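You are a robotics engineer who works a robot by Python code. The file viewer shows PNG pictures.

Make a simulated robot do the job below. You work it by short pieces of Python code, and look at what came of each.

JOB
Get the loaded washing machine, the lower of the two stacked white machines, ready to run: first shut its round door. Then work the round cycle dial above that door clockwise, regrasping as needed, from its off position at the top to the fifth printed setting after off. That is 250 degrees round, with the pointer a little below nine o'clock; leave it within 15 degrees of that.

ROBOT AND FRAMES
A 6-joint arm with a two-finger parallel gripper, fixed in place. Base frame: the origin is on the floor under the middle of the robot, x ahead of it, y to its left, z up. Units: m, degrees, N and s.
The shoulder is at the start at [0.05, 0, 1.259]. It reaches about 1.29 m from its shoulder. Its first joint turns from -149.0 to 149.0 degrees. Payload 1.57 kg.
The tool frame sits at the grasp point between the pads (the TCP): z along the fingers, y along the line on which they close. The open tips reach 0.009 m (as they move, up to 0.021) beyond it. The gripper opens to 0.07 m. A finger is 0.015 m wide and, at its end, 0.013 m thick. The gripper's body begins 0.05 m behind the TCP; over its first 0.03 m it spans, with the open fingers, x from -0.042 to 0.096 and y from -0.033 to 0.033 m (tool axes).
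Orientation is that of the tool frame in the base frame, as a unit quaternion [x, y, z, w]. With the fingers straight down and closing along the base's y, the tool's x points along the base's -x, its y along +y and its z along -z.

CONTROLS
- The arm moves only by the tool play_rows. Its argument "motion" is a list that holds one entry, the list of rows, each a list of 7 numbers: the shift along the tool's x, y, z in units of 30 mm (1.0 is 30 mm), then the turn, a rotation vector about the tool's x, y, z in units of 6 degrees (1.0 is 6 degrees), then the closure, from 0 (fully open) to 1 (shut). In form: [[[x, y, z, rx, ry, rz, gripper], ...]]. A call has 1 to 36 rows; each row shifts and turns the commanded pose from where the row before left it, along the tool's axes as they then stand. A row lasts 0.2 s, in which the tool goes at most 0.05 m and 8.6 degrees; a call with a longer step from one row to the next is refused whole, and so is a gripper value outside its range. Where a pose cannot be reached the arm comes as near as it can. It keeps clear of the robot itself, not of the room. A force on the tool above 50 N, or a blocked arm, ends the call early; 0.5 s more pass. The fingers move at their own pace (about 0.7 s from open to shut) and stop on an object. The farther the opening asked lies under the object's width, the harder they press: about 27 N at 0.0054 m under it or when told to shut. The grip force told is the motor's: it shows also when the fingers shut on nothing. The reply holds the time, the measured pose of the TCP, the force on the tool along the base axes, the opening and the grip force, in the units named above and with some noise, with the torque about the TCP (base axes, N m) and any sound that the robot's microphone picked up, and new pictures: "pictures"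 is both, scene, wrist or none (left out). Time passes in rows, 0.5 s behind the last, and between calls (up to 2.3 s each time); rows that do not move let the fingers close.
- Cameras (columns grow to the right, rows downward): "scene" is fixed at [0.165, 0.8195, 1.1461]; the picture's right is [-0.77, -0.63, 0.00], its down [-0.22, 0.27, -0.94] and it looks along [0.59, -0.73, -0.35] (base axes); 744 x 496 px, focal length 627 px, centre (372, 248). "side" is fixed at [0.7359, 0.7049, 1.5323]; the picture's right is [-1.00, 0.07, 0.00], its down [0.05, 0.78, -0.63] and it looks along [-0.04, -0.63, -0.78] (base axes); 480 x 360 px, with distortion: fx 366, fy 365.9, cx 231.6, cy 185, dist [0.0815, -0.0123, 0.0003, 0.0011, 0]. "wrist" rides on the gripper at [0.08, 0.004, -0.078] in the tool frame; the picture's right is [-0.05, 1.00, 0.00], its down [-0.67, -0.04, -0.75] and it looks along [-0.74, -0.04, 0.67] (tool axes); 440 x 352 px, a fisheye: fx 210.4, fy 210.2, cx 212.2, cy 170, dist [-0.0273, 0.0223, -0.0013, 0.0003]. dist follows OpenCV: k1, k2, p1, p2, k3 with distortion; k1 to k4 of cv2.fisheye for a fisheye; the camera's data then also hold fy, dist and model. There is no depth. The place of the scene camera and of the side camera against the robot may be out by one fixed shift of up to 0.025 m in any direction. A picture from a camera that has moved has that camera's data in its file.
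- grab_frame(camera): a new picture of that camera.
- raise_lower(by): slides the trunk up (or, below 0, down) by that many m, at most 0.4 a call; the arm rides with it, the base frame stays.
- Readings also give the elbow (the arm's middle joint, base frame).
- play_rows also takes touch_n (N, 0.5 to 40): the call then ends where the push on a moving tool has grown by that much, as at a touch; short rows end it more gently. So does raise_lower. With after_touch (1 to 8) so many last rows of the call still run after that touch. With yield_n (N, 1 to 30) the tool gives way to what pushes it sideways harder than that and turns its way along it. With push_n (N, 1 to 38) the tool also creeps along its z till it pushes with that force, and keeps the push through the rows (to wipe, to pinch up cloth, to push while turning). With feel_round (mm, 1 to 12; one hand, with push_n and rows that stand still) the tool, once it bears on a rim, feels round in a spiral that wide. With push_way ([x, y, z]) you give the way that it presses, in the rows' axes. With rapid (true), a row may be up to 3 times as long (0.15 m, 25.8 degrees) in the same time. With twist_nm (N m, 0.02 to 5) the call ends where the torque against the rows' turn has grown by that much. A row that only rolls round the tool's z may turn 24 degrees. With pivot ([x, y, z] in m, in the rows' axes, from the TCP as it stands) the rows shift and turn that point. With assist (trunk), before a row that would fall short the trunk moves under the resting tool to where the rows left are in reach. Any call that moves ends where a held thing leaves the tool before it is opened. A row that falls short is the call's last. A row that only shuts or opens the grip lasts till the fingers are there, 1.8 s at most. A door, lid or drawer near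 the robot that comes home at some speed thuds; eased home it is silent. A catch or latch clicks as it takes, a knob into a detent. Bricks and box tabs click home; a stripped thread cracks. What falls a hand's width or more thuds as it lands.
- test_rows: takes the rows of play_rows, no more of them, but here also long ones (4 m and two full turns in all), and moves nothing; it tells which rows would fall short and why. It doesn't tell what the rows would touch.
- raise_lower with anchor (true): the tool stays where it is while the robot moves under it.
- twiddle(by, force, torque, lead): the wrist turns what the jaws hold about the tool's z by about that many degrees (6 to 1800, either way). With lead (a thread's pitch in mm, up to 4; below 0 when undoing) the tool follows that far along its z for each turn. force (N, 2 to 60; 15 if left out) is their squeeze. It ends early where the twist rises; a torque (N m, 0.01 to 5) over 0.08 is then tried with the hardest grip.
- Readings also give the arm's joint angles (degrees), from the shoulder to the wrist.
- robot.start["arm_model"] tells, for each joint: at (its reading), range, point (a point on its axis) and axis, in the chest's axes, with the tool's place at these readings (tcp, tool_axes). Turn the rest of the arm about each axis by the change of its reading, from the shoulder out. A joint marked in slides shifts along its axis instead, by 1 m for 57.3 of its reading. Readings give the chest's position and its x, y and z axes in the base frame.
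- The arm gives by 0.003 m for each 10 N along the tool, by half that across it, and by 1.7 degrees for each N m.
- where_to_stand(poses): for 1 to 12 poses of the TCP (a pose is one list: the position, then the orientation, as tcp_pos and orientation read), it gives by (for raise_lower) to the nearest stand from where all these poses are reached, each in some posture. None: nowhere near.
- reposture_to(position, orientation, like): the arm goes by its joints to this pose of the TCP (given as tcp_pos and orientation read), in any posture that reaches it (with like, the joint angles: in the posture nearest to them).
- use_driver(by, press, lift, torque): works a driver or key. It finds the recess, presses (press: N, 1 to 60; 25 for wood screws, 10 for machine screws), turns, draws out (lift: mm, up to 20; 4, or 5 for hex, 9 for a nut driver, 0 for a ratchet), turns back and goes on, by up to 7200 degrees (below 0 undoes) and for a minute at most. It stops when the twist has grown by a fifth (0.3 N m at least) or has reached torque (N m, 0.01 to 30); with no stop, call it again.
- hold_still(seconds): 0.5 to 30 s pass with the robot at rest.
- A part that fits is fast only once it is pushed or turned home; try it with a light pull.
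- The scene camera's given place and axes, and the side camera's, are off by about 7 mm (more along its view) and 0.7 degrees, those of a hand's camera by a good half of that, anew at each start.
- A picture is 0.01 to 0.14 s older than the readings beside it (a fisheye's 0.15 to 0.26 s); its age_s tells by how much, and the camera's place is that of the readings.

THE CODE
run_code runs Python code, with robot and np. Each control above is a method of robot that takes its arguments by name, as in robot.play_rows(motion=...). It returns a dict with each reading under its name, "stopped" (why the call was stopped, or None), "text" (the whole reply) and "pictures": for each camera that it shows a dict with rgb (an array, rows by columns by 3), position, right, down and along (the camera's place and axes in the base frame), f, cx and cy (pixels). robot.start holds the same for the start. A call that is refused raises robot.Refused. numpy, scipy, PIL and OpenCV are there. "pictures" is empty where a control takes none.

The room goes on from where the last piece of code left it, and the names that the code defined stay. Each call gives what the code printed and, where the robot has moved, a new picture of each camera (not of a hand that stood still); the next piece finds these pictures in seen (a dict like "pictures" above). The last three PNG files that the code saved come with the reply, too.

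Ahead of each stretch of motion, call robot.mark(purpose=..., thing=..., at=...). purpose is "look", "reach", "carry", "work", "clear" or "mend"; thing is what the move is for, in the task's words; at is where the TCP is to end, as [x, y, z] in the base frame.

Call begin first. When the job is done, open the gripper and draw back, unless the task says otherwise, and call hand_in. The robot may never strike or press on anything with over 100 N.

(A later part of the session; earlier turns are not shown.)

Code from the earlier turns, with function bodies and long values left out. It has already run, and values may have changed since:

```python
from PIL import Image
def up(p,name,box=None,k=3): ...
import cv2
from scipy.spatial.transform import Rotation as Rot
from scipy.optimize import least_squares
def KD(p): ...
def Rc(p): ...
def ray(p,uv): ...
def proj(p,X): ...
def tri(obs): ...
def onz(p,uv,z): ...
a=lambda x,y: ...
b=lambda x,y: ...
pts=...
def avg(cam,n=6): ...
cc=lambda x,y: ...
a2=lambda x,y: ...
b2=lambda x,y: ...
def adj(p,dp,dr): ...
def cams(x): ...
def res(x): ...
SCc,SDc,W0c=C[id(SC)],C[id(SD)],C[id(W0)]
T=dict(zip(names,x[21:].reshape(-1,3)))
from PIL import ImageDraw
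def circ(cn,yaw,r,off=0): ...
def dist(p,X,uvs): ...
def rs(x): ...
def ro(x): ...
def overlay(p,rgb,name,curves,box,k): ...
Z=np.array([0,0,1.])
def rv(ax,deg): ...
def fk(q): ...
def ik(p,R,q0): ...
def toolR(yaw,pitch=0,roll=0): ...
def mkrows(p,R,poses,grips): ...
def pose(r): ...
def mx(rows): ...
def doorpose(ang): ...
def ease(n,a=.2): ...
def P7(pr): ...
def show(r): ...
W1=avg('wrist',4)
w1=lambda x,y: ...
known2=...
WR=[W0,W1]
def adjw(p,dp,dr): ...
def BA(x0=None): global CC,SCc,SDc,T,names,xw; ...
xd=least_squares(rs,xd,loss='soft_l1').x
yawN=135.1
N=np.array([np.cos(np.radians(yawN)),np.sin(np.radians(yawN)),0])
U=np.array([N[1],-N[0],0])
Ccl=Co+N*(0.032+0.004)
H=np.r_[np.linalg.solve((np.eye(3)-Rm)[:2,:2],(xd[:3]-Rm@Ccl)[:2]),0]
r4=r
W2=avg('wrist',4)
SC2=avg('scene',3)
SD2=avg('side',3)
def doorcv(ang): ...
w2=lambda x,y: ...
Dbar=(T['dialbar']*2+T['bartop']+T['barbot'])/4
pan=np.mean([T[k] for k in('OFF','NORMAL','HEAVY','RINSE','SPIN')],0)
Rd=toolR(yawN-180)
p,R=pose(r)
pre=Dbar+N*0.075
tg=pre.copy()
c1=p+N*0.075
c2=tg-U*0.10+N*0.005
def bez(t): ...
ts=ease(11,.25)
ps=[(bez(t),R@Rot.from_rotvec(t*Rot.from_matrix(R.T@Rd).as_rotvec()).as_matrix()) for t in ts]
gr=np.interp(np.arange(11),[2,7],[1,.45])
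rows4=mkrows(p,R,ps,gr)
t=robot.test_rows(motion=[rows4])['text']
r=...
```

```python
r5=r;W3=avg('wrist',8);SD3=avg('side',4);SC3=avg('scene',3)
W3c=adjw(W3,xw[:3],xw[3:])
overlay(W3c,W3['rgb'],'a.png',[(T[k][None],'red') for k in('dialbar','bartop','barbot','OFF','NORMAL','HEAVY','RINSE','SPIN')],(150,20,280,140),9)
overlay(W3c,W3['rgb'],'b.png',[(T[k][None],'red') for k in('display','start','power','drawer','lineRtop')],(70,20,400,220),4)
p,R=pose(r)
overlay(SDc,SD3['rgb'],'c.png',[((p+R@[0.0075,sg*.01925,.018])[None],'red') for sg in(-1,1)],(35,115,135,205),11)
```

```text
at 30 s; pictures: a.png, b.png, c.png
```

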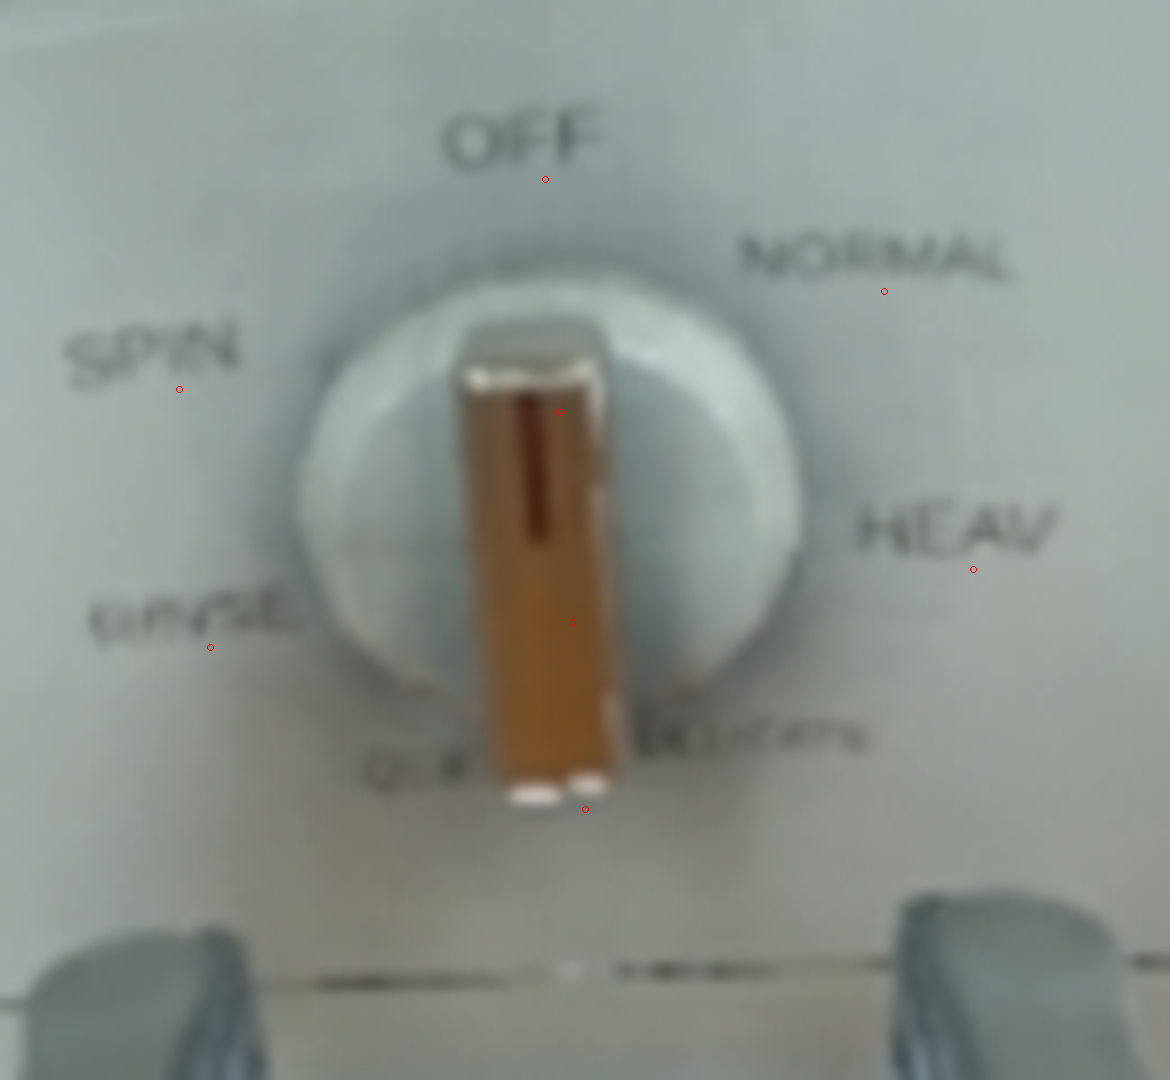

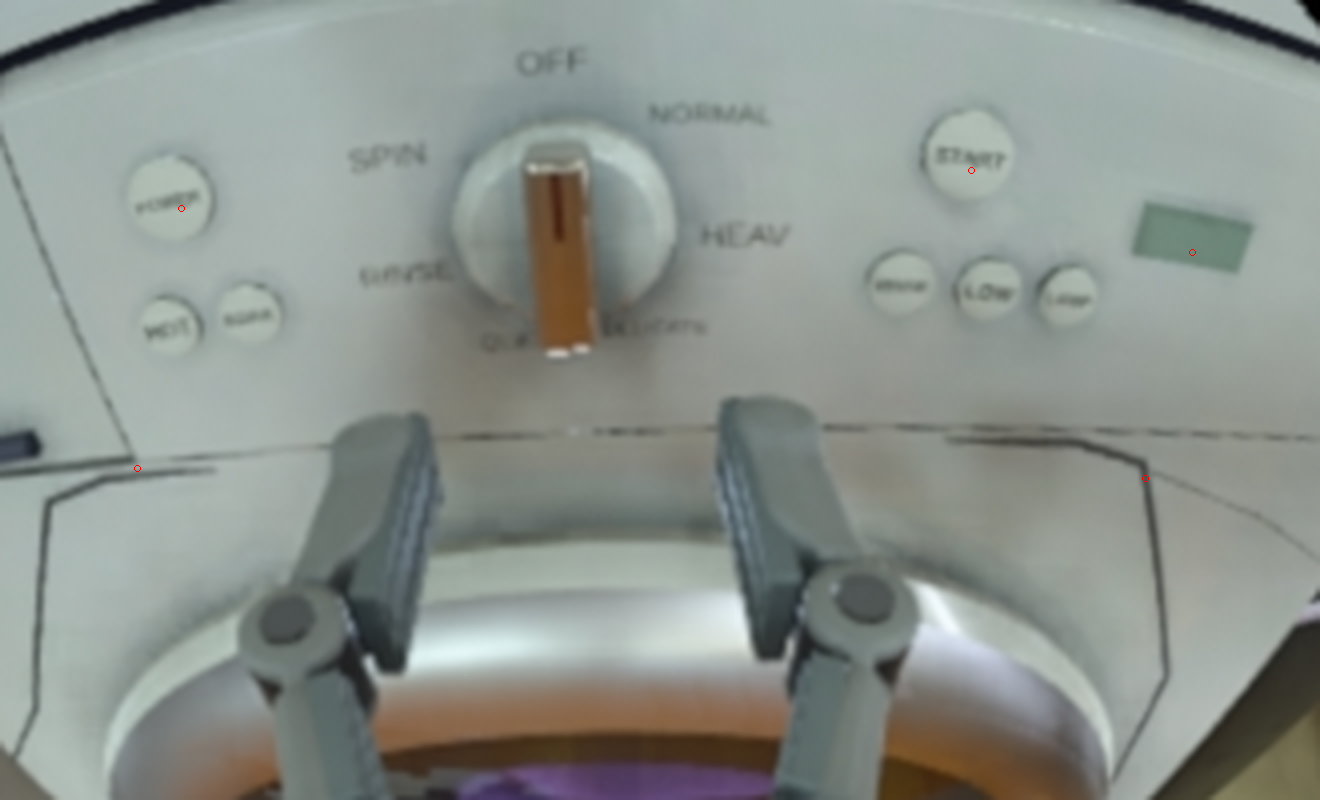

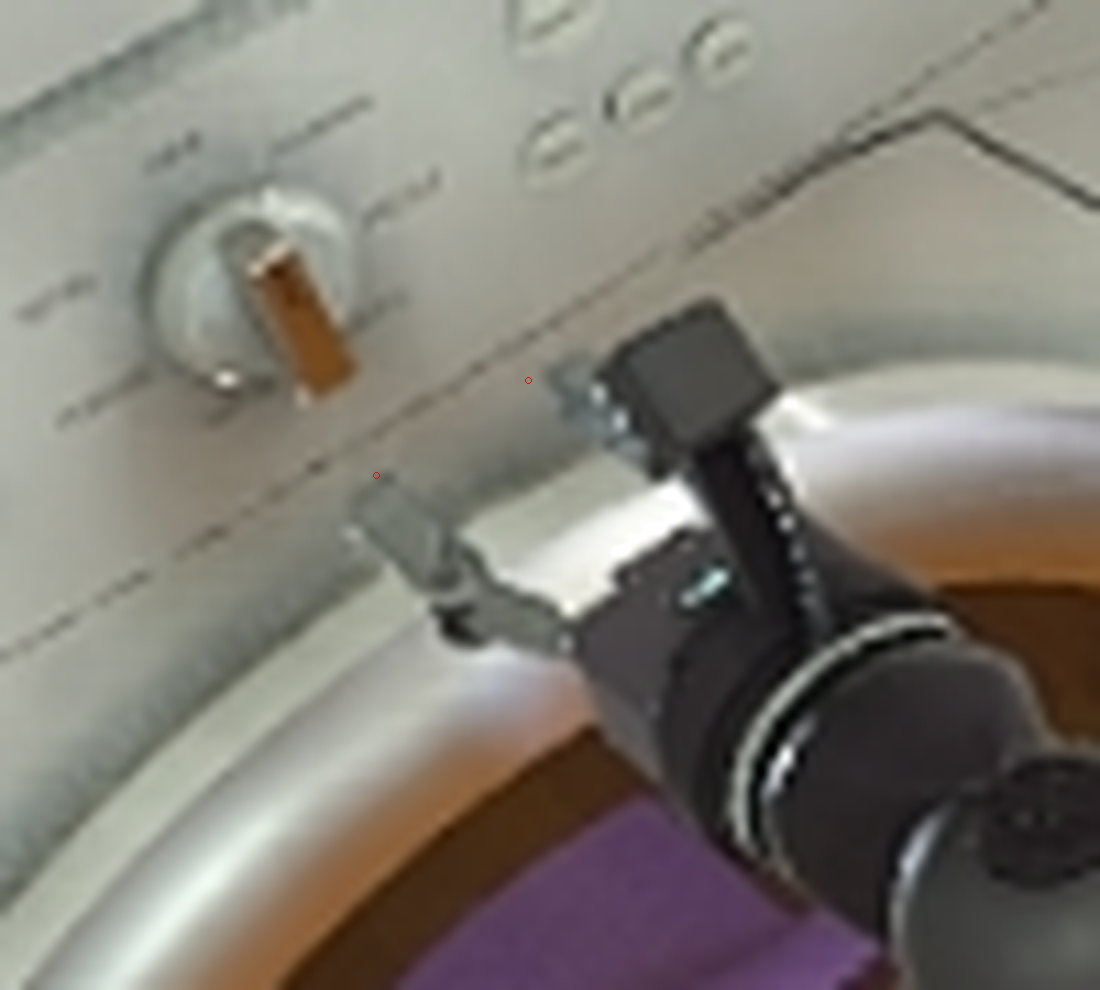

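```python
wa=lambda x,y:np.array([150+x/9-.5,20+y/9-.5]);wb=lambda x,y:np.array([70+x/4-.5,20+y/4-.5])
for k,uv in dict(OFF=wa(524,140),NORMAL=wa(877,258),HEAVY=wa(957,529),RINSE=wa(195,617),SPIN=wa(153,355),bartop=wa(530,383),barbot=wa(558,788),dialbar=wa(544,594),
   display=wb(1192,237),start=wb(969,157),power=wb(168,201),drawer=wb(134,459),lineRtop=wb(1144,462),lineRknee=wb(1167,676)).items(): pts[k].append((W3,uv))
WR.append(W3)
p5,R5=pose(r5);p4,R4=pose(r4)
known2+= [(W3,p5+R5@[.0075,-.0195,.0175],wb(425,418)),(W3,p5+R5@[.0075,.0195,.0175],wb(728,402)),(W2,p4+R4@[.0075,0,.021],w2(535,480))]
BA()
W3c=CC[id(W3)]
Dbar=(T['dialbar']*2+T['bartop']+T['barbot'])/4
pan=np.mean([T[k] for k in('OFF','NORMAL','HEAVY','RINSE','SPIN')],0)
print('bar',Dbar,'out',(Dbar-pan)@N,'in tool',R5.T@(Dbar-p5))
def onplane(pc,uv,P,n):
    o,d=ray(pc,uv);return o+d*((P-o)@n)/(d@n)
# finger symmetry check in tool axes
for uv in(wb(287,619),wb(866,595)): print('joint',R5.T@(onplane(W3c,uv,p5+R5[:,0]*.0105,R5[:,0])-p5))
# dial skirt outline on the panel, bar's root
sk=[(300,500),(330,385),(410,305),(550,268),(680,300),(770,390),(802,510),(775,610),(345,630),(720,668),(410,685)]
for dn in(0,.004,.008):
    Q=np.array([onplane(W3c,wa(*q),pan+N*dn,N) for q in sk]);uvq=np.c_[(Q-Dbar)@U,Q[:,2]-Dbar[2]]
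    f=least_squares(lambda x:np.linalg.norm(uvq-x[:2],axis=1)-x[2],[0,0,.025]);print(dn,f.x,f.fun.std())
X=onplane(W3c,wa(530,322),T['bartop']+Z*.001,Z);print('root n',(X-pan)@N)
print('bar width',(onplane(W3c,wa(472,594),Dbar,N)-onplane(W3c,wa(612,594),Dbar,N))@U)
d=T['power']-T['start'];print(np.degrees(np.arctan2(d[1],d[0])));d=T['kickL']-T['kickR'];print(np.degrees(np.arctan2(d[1],d[0])))
```

```text
[[ 0.0048  0.0075 -0.019 ]
 [ 0.0019  0.0009  0.0001]
 [-0.0077 -0.0066  0.0074]
 [-0.001   0.0002 -0.002 ]
 [ 0.0032  0.0099  0.0024]
 [-0.0018  0.0005  0.0082]
 [-0.0083 -0.0062 -0.0011]
 [ 0.0002  0.0001 -0.    ]
 [-0.0007  0.0007 -0.0006]
 [-0.0002 -0.0002 -0.0004]
 [ 0.002  -0.0008 -0.0003]
 [-0.0006 -0.0003  0.0001]
 [ 0.0005 -0.0005 -0.0006]
 [ 0.0004  0.0006  0.0007]
 [-0.0026  0.0003  0.0018]] 33.02011608207251
dialbar [1.1119 0.0246 0.8458] [(-0.5, 0.4), (-0.3, 0.2), (0.8, 0.2), (0.5, -0.2), (0.2, -0.1)]
display [ 1.0165 -0.1126  0.8503] [(0.2, -0.1), (-0.0, -0.1), (0.3, 0.5), (0.1, 0.0), (-0.1, 0.1)]
lineRend [ 0.9347 -0.1983  0.5418] [(0.3, 0.1), (0.2, 0.7), (0.5, -0.2), (-0.1, -0.2)]
lineRknee [ 0.9507 -0.1855  0.6445] [(0.3, -0.3), (-0.5, -0.0), (0.1, -0.6), (0.4, 0.3), (-0.1, 0.0), (0.1, 0.0)]
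lineRtop [ 1.0063 -0.1262  0.7696] [(0.3, -0.2), (-0.2, -0.1), (-0.2, 0.2), (-0.3, -0.2), (-0.1, 0.5)]
kickR [ 0.8999 -0.2396  0.227 ] [(-0.0, -0.0), (-0.1, 0.2), (-0.3, -0.2)]
kickL [1.3687 0.2345 0.2269] [(0.3, 0.1), (-0.0, 0.1), (0.4, 1.1)]
botR [ 0.898  -0.2407  0.0314] [(-0.6, 0.2), (0.4, -0.6), (-1.1, -0.0)]
panelR [ 0.9024 -0.2444  0.7843] [(-0.2, -0.0), (0.0, -0.0), (-0.3, -0.3)]
start [ 1.0657 -0.0583  0.8635] [(0.4, -0.1), (0.2, 0.5), (-0.1, 0.2), (-0.1, -0.2)]
power [1.1954 0.0713 0.8626] [(-0.2, -0.2), (0.2, 0.4), (-0.1, 0.3), (0.1, -0.2)]
drawer [1.2265 0.1    0.7849] [(0.3, 0.0), (-0.1, -0.5), (-0.1, 0.2), (-0.1, 0.1)]
handletop [0.8701 0.2526 0.5539] [(0.3, -0.1), (-0.2, 0.7)]
handlebot [0.8664 0.255  0.3963] [(-0.2, 0.1), (0.1, -0.6)]
OFF [1.1311 0.0058 0.8815] [(0.1, -0.2), (0.0, -0.0), (-0.4, -0.2), (0.0, 0.2)]
NORMAL [ 1.1081 -0.0161  0.8692] [(0.2, 0.0), (0.3, -0.2), (0.1, 0.1), (-0.3, -0.0)]
HEAVY [ 1.1031 -0.0245  0.8387] [(-0.2, -0.1), (-0.2, -0.4), (-0.1, -0.1), (0.1, 0.3)]
RINSE [1.1586 0.0321 0.8328] [(-0.0, 0.1), (-0.1, -0.2), (0.1, -0.2), (-0.0, 0.1)]
SPIN [1.1566 0.0326 0.8634] [(-0.1, 0.0), (-0.0, 0.0), (-0.2, -0.8), (0.1, 0.1)]
bartop [1.1106 0.0256 0.8665] [(-0.7, 0.5), (0.2, -0.2), (0.1, -0.1)]
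barbot [1.1114 0.025  0.8259] [(-0.4, 0.1), (0.0, 0.5), (0.2, -0.1)]
[array([-0.1,  0.1]), array([-0.2,  0.2]), array([0.2, 0.3]), array([ 0.4, -1.3]), array([ 0.5, -0.2]), array([-0.1, -0.4]), array([-0.2, -0.7]), array([-2.2,  0.1]), array([-0. ,  0.5])]
bar [1.1114 0.0249 0.846 ] out 0.02758935609781871 in tool [-0.0007 -0.0024  0.0782]
joint [ 0.0105 -0.0285 -0.02  ]
joint [ 0.0105  0.0298 -0.0194]
0 [ 0.0004 -0.0032  0.0255] 0.00025749364145391106
0.004 [ 0.0002 -0.0015  0.0249] 0.0002517262748560581
0.008 [0.     0.0002 0.0243] 0.00024595890825986934
root n 0.014470227168155702
bar width 0.012078587614632688
44.999414457910845
45.32192406206562
at 30 s; pictures: none, as the robot has not moved
```

```python
p,R=pose(r);Rd=toolR(-44.9)
g=Dbar+N*0.0105;g[2]=p[2]
mid=Dbar+N*0.024;mid[2]=p[2]
ts=ease(5,.3)
ps=[(p+(mid-p)*t,R@Rot.from_rotvec(t*Rot.from_matrix(R.T@Rd).as_rotvec()).as_matrix()) for t in ts]
rows5=mkrows(p,R,ps,.45);print(mx(rows5));t=robot.test_rows(motion=[rows5])['text'];print(t)
robot.mark(purpose='reach',thing='cycle dial',at=[float(x) for x in g])
r=robot.play_rows(motion=[rows5]);show(r);r6=r
W4=avg('wrist',8);SD4=avg('side',4);W4c=adjw(W4,xw[:3],xw[3:])
overlay(W4c,W4['rgb'],'a.png',[(T[k][None],'red') for k in('dialbar','bartop','barbot','OFF','NORMAL','HEAVY','RINSE','SPIN')],(130,40,300,200),7)
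up(SD4,'b.png',(35,115,135,205),11)
```

```text
(5, np.float64(0.014027910902912147), np.float64(0.14716961918854066))
every row is in reach
{'time': 31.0, 'stopped': None, 'tcp_pos': [1.0943, 0.0387, 0.8446], 'orientation': [0.654, -0.27, 0.654, 0.269], 'contact_force': [-0.2, 0.0, -0.9], 'torque': [-0.03, 0.02, 0.02], 'gripper_width': 0.0385, 'finger_force': 0.2, 'joint angles': [-10.6, 0.0, 12.8, 12.8, -90.0, -55.3, -89.9], 'chest position': [0.0005, 0.0004, 0.8448]}
["joints allow a turn about the tool's z of: [260.0, -80.0]", 'trunk travel left (down, up): [-0.341, 0.629]']
at 31 s; pictures: scene, wrist, side, a.png, b.png
```

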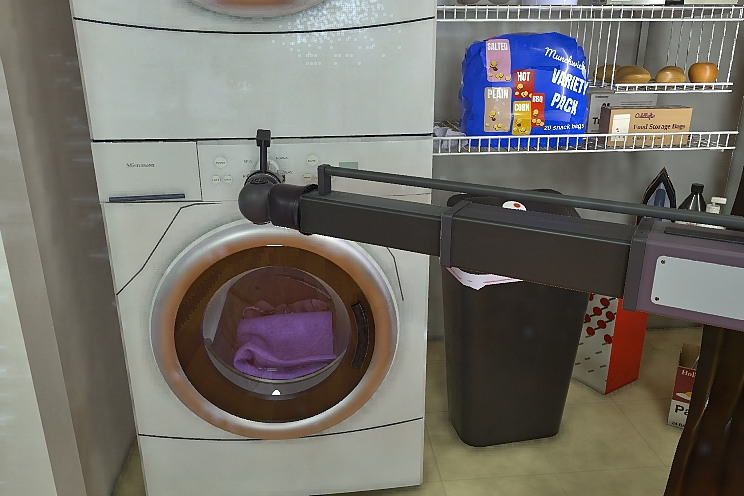

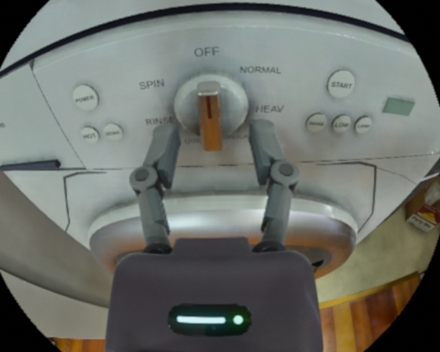

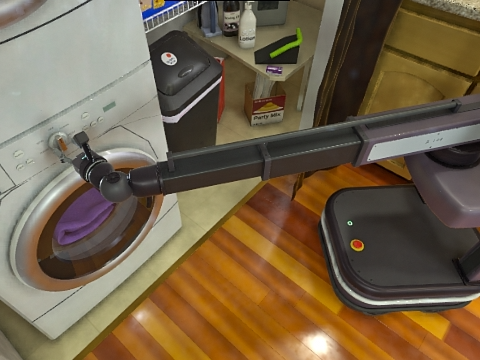

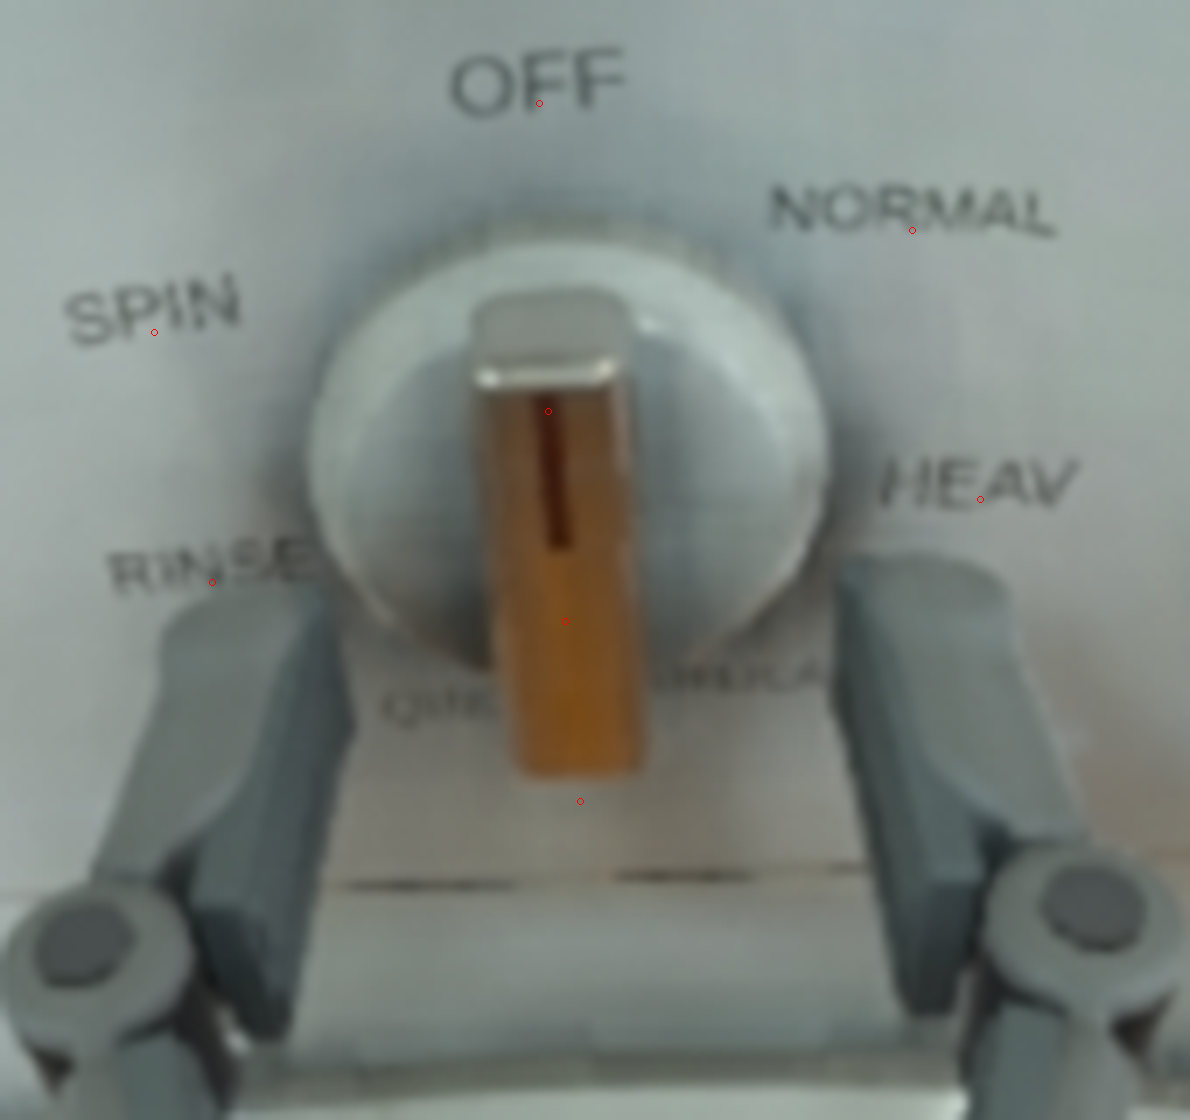

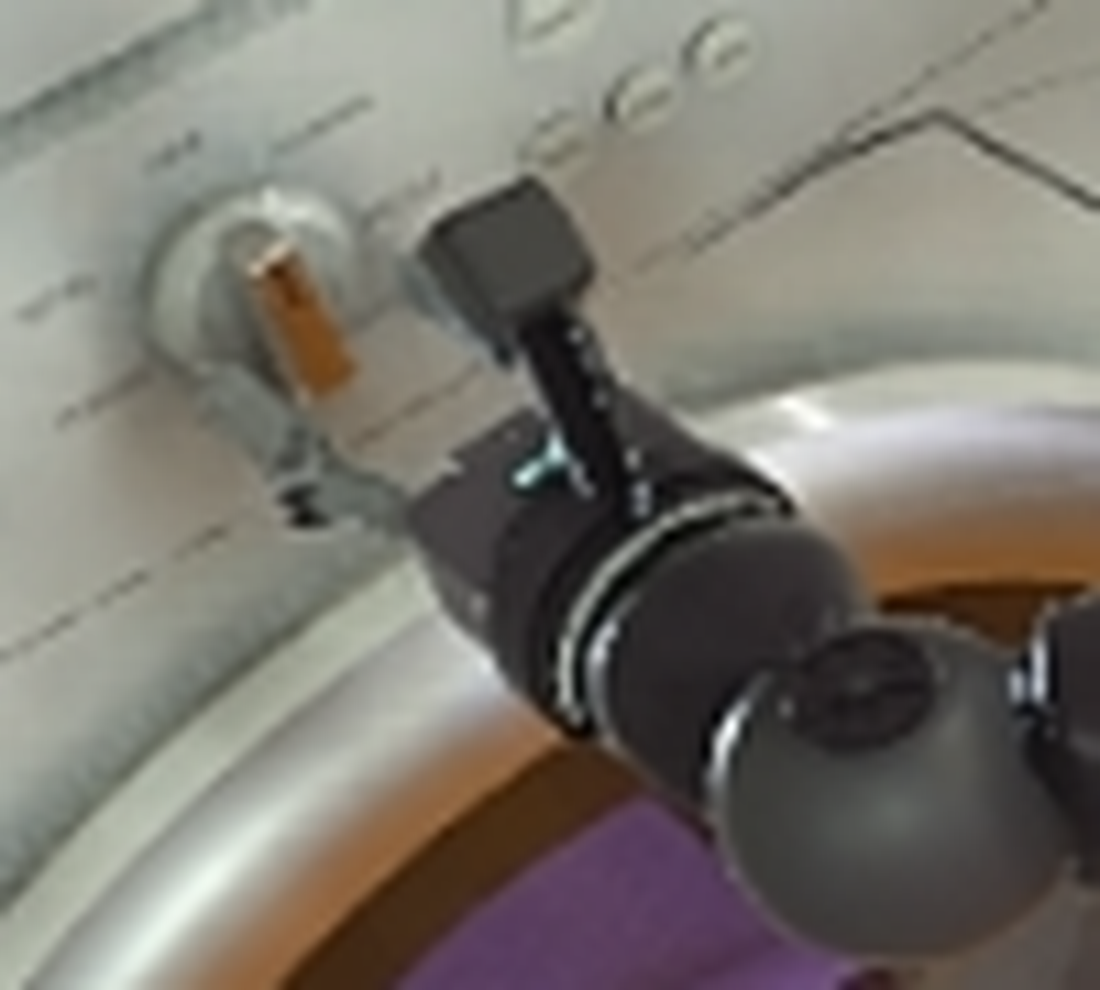

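```python
wd=lambda x,y:np.array([130+x/7-.5,40+y/7-.5])
for k,uv in dict(OFF=wd(538,83),NORMAL=wd(912,210),HEAVY=wd(978,484),RINSE=wd(213,566),SPIN=wd(153,311),bartop=wd(548,381),barbot=wd(583,772),dialbar=wd(566,596)).items(): pts[k].append((W4,uv))
WR.append(W4)
import io,contextlib
with contextlib.redirect_stdout(io.StringIO()) as f: BA()
print(f.getvalue()[:1100])
W4c=CC[id(W4)]
Dbar=(T['dialbar']*2+T['bartop']+T['barbot'])/4
pan=np.mean([T[k] for k in('OFF','NORMAL','HEAVY','RINSE','SPIN')],0)
p6,R6=pose(r6)
print('bar',Dbar,'out',(Dbar-pan)@N,'in tool',R6.T@(Dbar-p6),T['bartop'],T['barbot'])
X=onplane(W4c,wd(548,293),T['bartop']+Z*.001,Z);print('root n',(X-pan)@N)
for uv in(wd(84,940),wd(1093,907)): print('joint',R6.T@(onplane(W4c,uv,p6+R6[:,0]*.0105,R6[:,0])-p6))
for uv in(wd(548,381),wd(583,772),wd(566,596)): print('bar',R6.T@(onplane(W4c,uv,Dbar,N)-p6))
rows=[[0,0,.45,0,0,0,.45]]+[[0,0,0,0,0,250/6/20,1]]*20
print(robot.test_rows(motion=[rows])['text'])
```

```text
[[ 0.0047  0.0079 -0.0187]
 [ 0.0017  0.0009 -0.0001]
 [-0.0077 -0.0066  0.0073]
 [-0.0009  0.0002 -0.0017]
 [ 0.0031  0.0098  0.0025]
 [-0.0017  0.0011  0.0087]
 [-0.0073 -0.0067 -0.0011]
 [ 0.0002  0.0001 -0.0001]
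 [-0.0009  0.0007 -0.0006]
 [-0.0002 -0.0002 -0.0005]
 [ 0.0022 -0.0009 -0.0003]
 [-0.0006 -0.0007  0.    ]
 [ 0.0007 -0.0004 -0.0006]
 [ 0.0004  0.0001  0.0005]
 [-0.0014  0.0002  0.0017]
 [ 0.      0.001   0.0001]
 [-0.0005  0.      0.0001]] 35.33563469486266
dialbar [1.1127 0.0237 0.8455] [(-0.5, 0.5), (-0.3, 0.1), (0.7, 0.2), (0.5, -0.2), (0.3, -0.1), (-0.0, 0.0)]
display [ 1.0169 -0.113   0.8503] [(0.2, -0.1), (0.0, -0.1), (0.3, 0.6), (0.1, 0.0), (-0.1, 0.1)]
lineRend [ 0.935  -0.1987  0.5413] [(0.3, 0.2), (0.2, 0.8), (0.5, -0.2), (-0.0, -0.3)]
lineRknee [ 0.9514 -0.1865  0.6441] [(0.3, -0.4), (-0.5, -0.1), (0.1, -0.6), (0.4, 0.3), (-0.1, 0.0), (0.1, 0.1)]
lineRtop [ 1.0067 -0.1268  0.7694] [(0.3, -0.2), (-0.2, -0.1), (-0.2, 0.2), (-0.3, -0.2), (-0.1, 0.5)]
kickR [ 0.9004 -0.2405  0.2261] [(-0.0, -0.0), (-0.1, 0.2), (-0.3, -0.2)]
kickL [1.3698 0.2341 0.226 ] [(0.3, 0
bar [1.1126 0.0238 0.8456] out 0.02660620597147788 in tool [ 0.001  -0.0023  0.0234] [1.1119 0.0245 0.8661] [1.113  0.0233 0.8251]
root n 0.013572855486807674
joint [ 0.0105 -0.0297 -0.0203]
joint [ 0.0105  0.029  -0.0204]
bar [ 0.0211 -0.0024  0.0234]
bar [-0.0188 -0.0021  0.0235]
bar [ 0.001  -0.0023  0.0234]
every row is in reach
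at 31 s; pictures: scene, wrist, side
```

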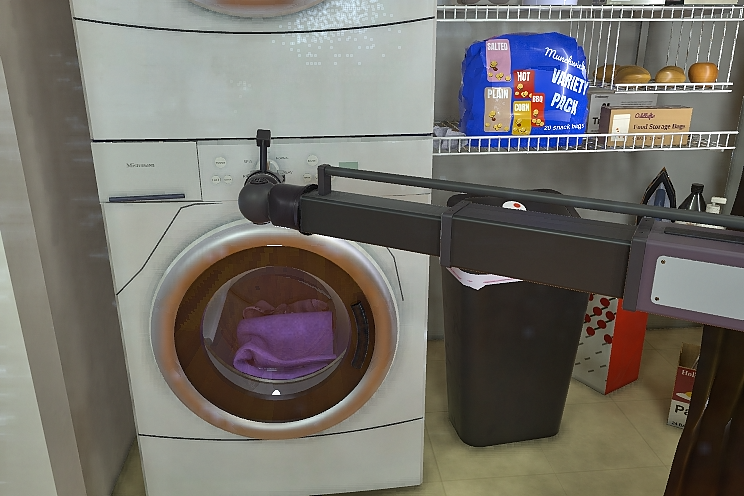

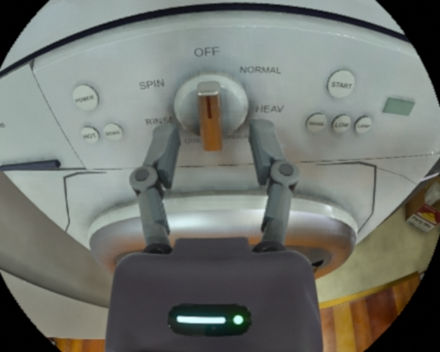

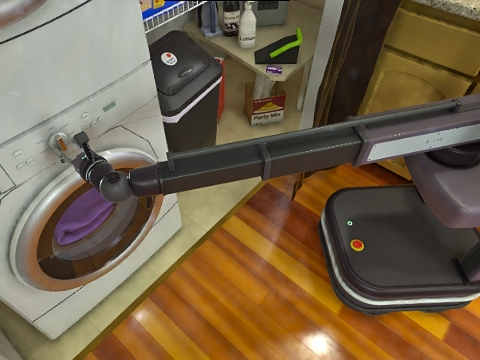

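```python
d=np.array([0,-.0019,.0125])/.03
rows=[[*(d*.4),0,0,0,.45],[*(d*.4),0,0,0,.45],[*(d*.2),0,0,0,.45],[0,0,0,0,0,0,1],[0,0,0,0,0,0,1],[0,0,0,0,0,0,1]]
rows=[[float(v) for v in q] for q in rows]
r=robot.play_rows(motion=[rows]);show(r);r7=r
W5=avg('wrist',6);up(W5,'a.png',(130,40,300,200),7)
```

```text
{'time': 32.9, 'stopped': None, 'tcp_pos': [1.102, 0.0325, 0.8455], 'orientation': [0.658, -0.269, 0.65, 0.269], 'contact_force': [-1.7, 0.0, 0.2], 'torque': [0.03, -0.06, 0.02], 'gripper_width': 0.0131, 'finger_force': 27.2, 'joint angles': [-10.1, 0.0, 13.0, 13.0, -89.4, -54.9, -90.6], 'chest position': [0.0015, 0.0007, 0.8462]}
['mean force: [-0.94, -0.36, -0.21]', "joints allow a turn about the tool's z of: [260.0, -80.0]", 'trunk travel left (down, up): [-0.341, 0.629]']
at 33 s; pictures: scene, wrist, side, a.png
```

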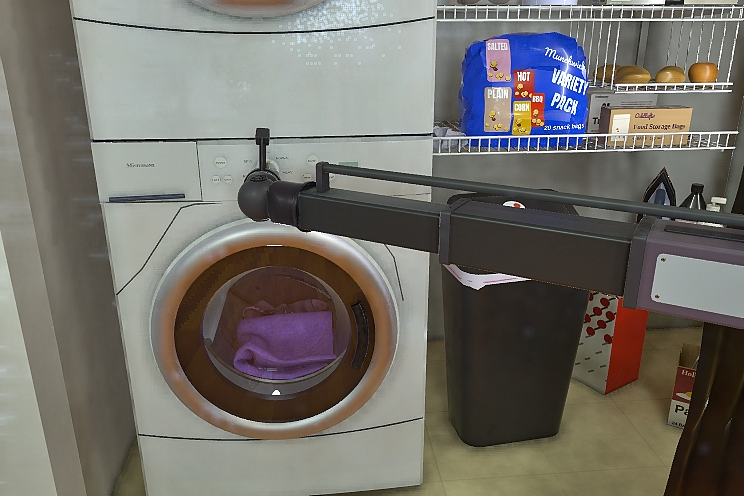

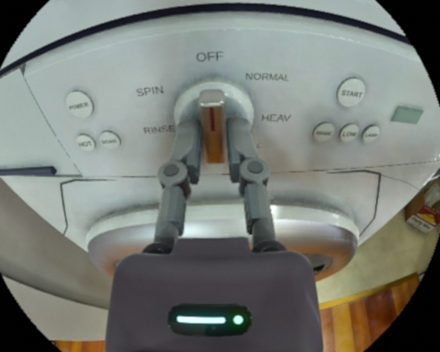

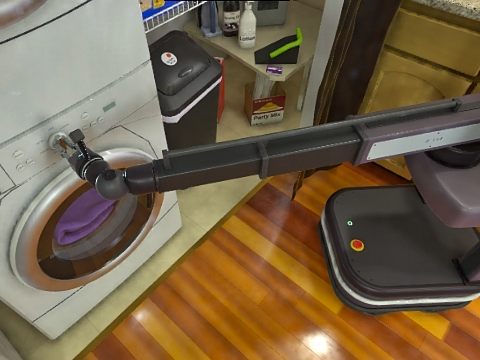

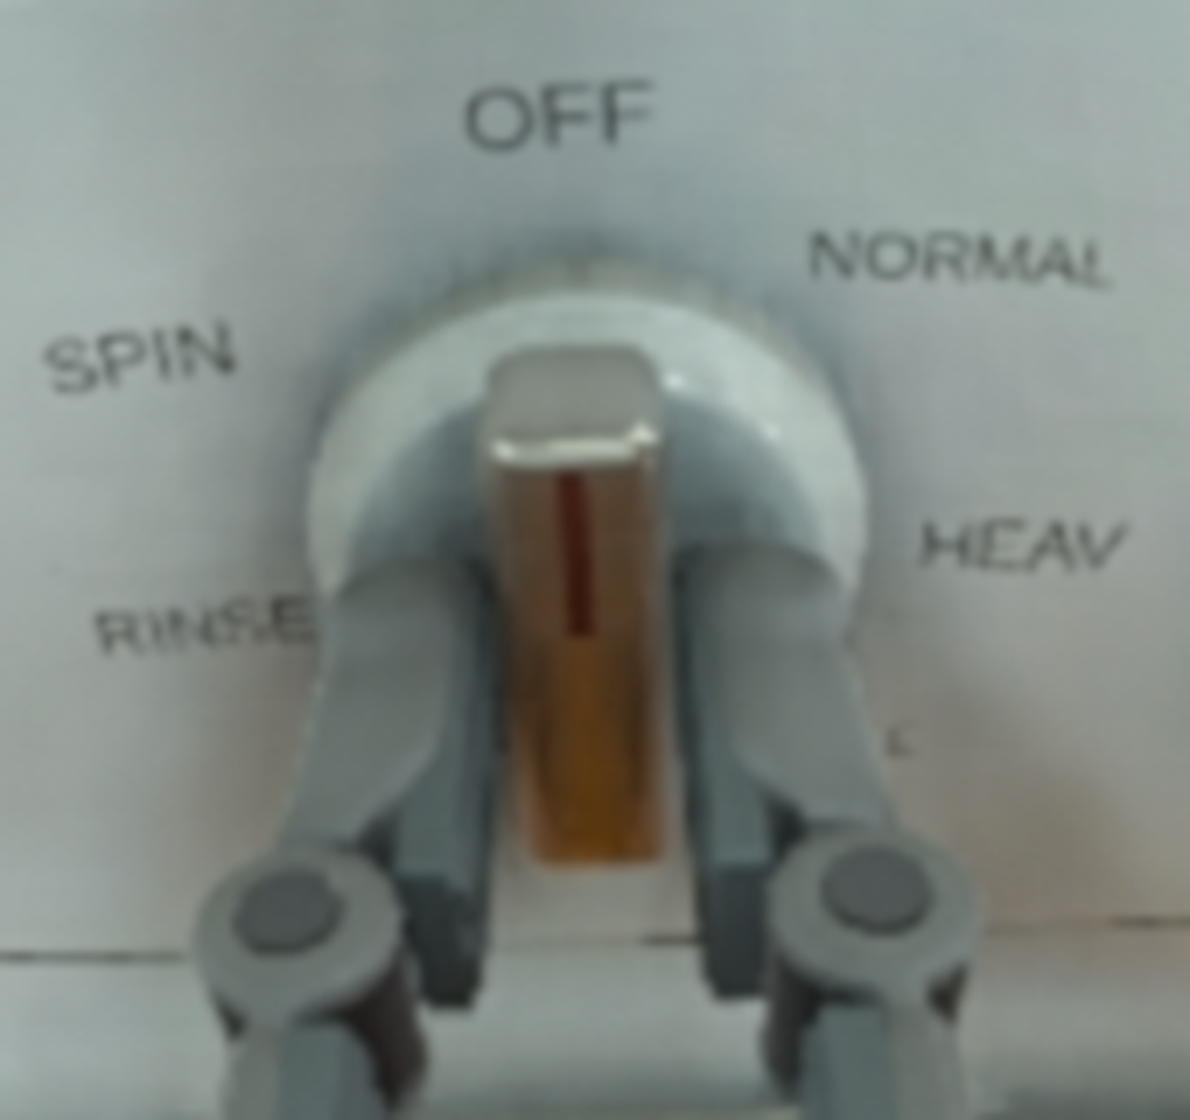

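```python
ts=ease(26,.15);st=np.diff(np.r_[0,ts])*250
rows=[[0,0,0,0,0,float(x/6),1] for x in st];print(st.max())
t=robot.test_rows(motion=[rows])['text'];print(t)
if t.startswith('every'):
    robot.mark(purpose='work',thing='cycle dial',at=[float(x) for x in r['tcp_pos']])
    r=robot.play_rows(motion=[rows],twist_nm=1.0);show(r);r8=r
    W6=avg('wrist',6);up(W6,'a.png',(110,20,320,210),6)
```

```text
10.915808329601456
every row is in reach
{'time': 38.4, 'stopped': None, 'tcp_pos': [1.102, 0.0332, 0.8462], 'orientation': [0.597, 0.382, 0.149, 0.69], 'contact_force': [-3.6, -3.3, -0.4], 'torque': [-0.06, 0.01, -0.2], 'gripper_width': 0.0131, 'finger_force': 27.1, 'joint angles': [-10.1, 0.0, 13.1, 13.1, -89.8, -55.4, 159.5], 'chest position': [0.0014, 0.0006, 0.8462]}
["joints allow a turn about the tool's z of: [10.0, -330.0]", 'trunk travel left (down, up): [-0.341, 0.629]']
at 38 s; pictures: scene, wrist, side, a.png
```

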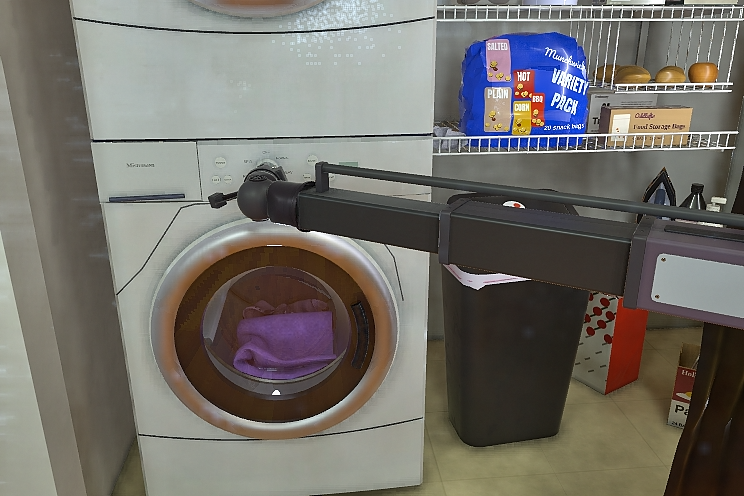

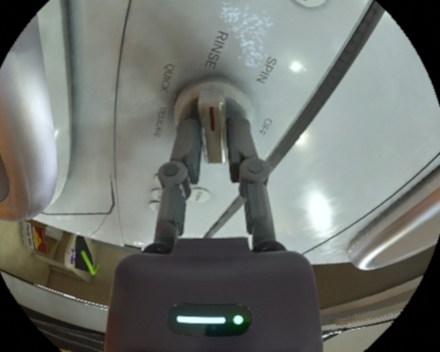

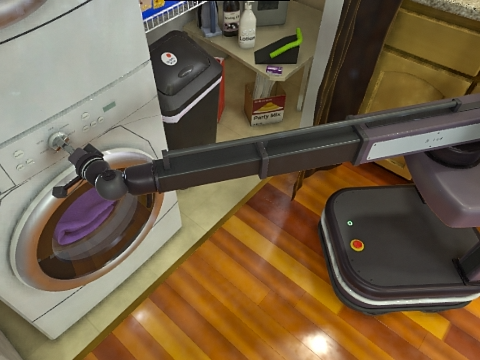

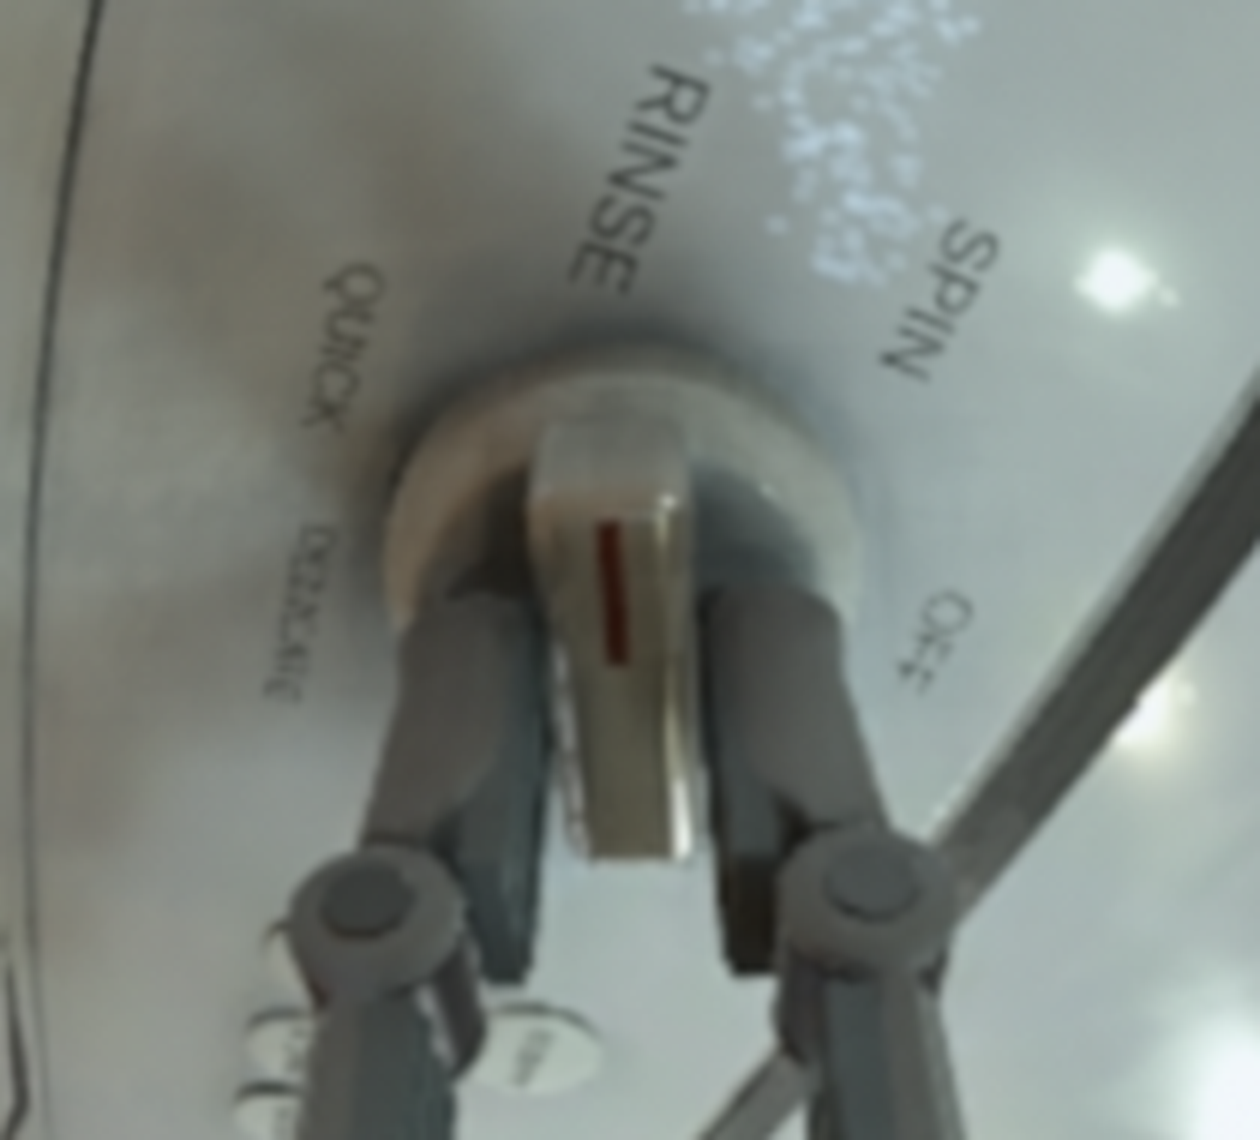

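```python
p,R=pose(r)
st=np.diff(np.r_[0,ease(8,.3)])*0.14
rows=[[0,0,0,0,0,0,.5],[0,0,0,0,0,0,.45]]+[[0,0,float(-x/.03),0,0,0,float(g)] for x,g in zip(st,np.interp(np.arange(8),[0,4],[.4,0]))]
t=robot.test_rows(motion=[rows])['text'];print(t,mx(rows))
robot.mark(purpose='clear',thing='cycle dial',at=[float(x) for x in p-0.14*R[:,2]])
r=robot.play_rows(motion=[rows]);show(r)
W7=avg('wrist',8);W7c=adjw(W7,xw[:3],xw[3:]);SD7=avg('side',6);SC7=avg('scene',4)
def rect(pc,rgb,cn,half=.06,n=720):
    gx=np.linspace(-half,half,n);A,B=np.meshgrid(gx,-gx)
    X=cn+(-A.reshape(-1,1))*U+B.reshape(-1,1)*Z;uv=proj(pc,X).astype(np.float32).reshape(n,n,2)
    im=Image.fromarray(cv2.remap(rgb,uv[...,0],uv[...,1],cv2.INTER_CUBIC));d=ImageDraw.Draw(im)
    for an,col in((235,'yellow'),(250,'lime'),(265,'yellow')):
        e=np.array([np.sin(np.radians(an)),-np.cos(np.radians(an))]);d.line([tuple(n/2+e*n*.2),tuple(n/2+e*n*.45)],fill=col)
    d.line([tuple(n/2-np.array([np.sin(np.radians(250)),-np.cos(np.radians(250))])*n*k) for k in(.2,.45)],fill='lime')
    return im
im=Image.new('RGB',(1440,720));im.paste(rect(W7c,W7['rgb'],Dbar),(0,0));im.paste(rect(SDc,SD7['rgb'],Dbar),(720,0));im.save('a.png')
overlay(SDc,SD7['rgb'],'b.png',doorcv(0),(0,120,200,310),6)
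print('door change scene',np.abs(SC7['rgb'][330:450,150:340].astype(float)-SC2['rgb'][330:450,150:340]).mean())
```

```text
every row is in reach (10, np.float64(0.023076923076923092), np.float64(0.0))
{'time': 41.5, 'stopped': None, 'tcp_pos': [1.0038, 0.1323, 0.8457], 'orientation': [0.598, 0.38, 0.155, 0.689], 'contact_force': [0.0, -0.2, -0.1], 'torque': [0.05, 0.0, -0.02], 'gripper_width': 0.0702, 'finger_force': 0.0, 'joint angles': [-17.7, 0.0, 11.0, 11.0, -89.8, -62.6, 160.1], 'chest position': [0.0015, 0.0008, 0.8462]}
["joints allow a turn about the tool's z of: [10.0, -330.0]", 'trunk travel left (down, up): [-0.342, 0.628]']
door change scene 1.1031578947368421
at 42 s; pictures: scene, wrist, side, a.png, b.png
```

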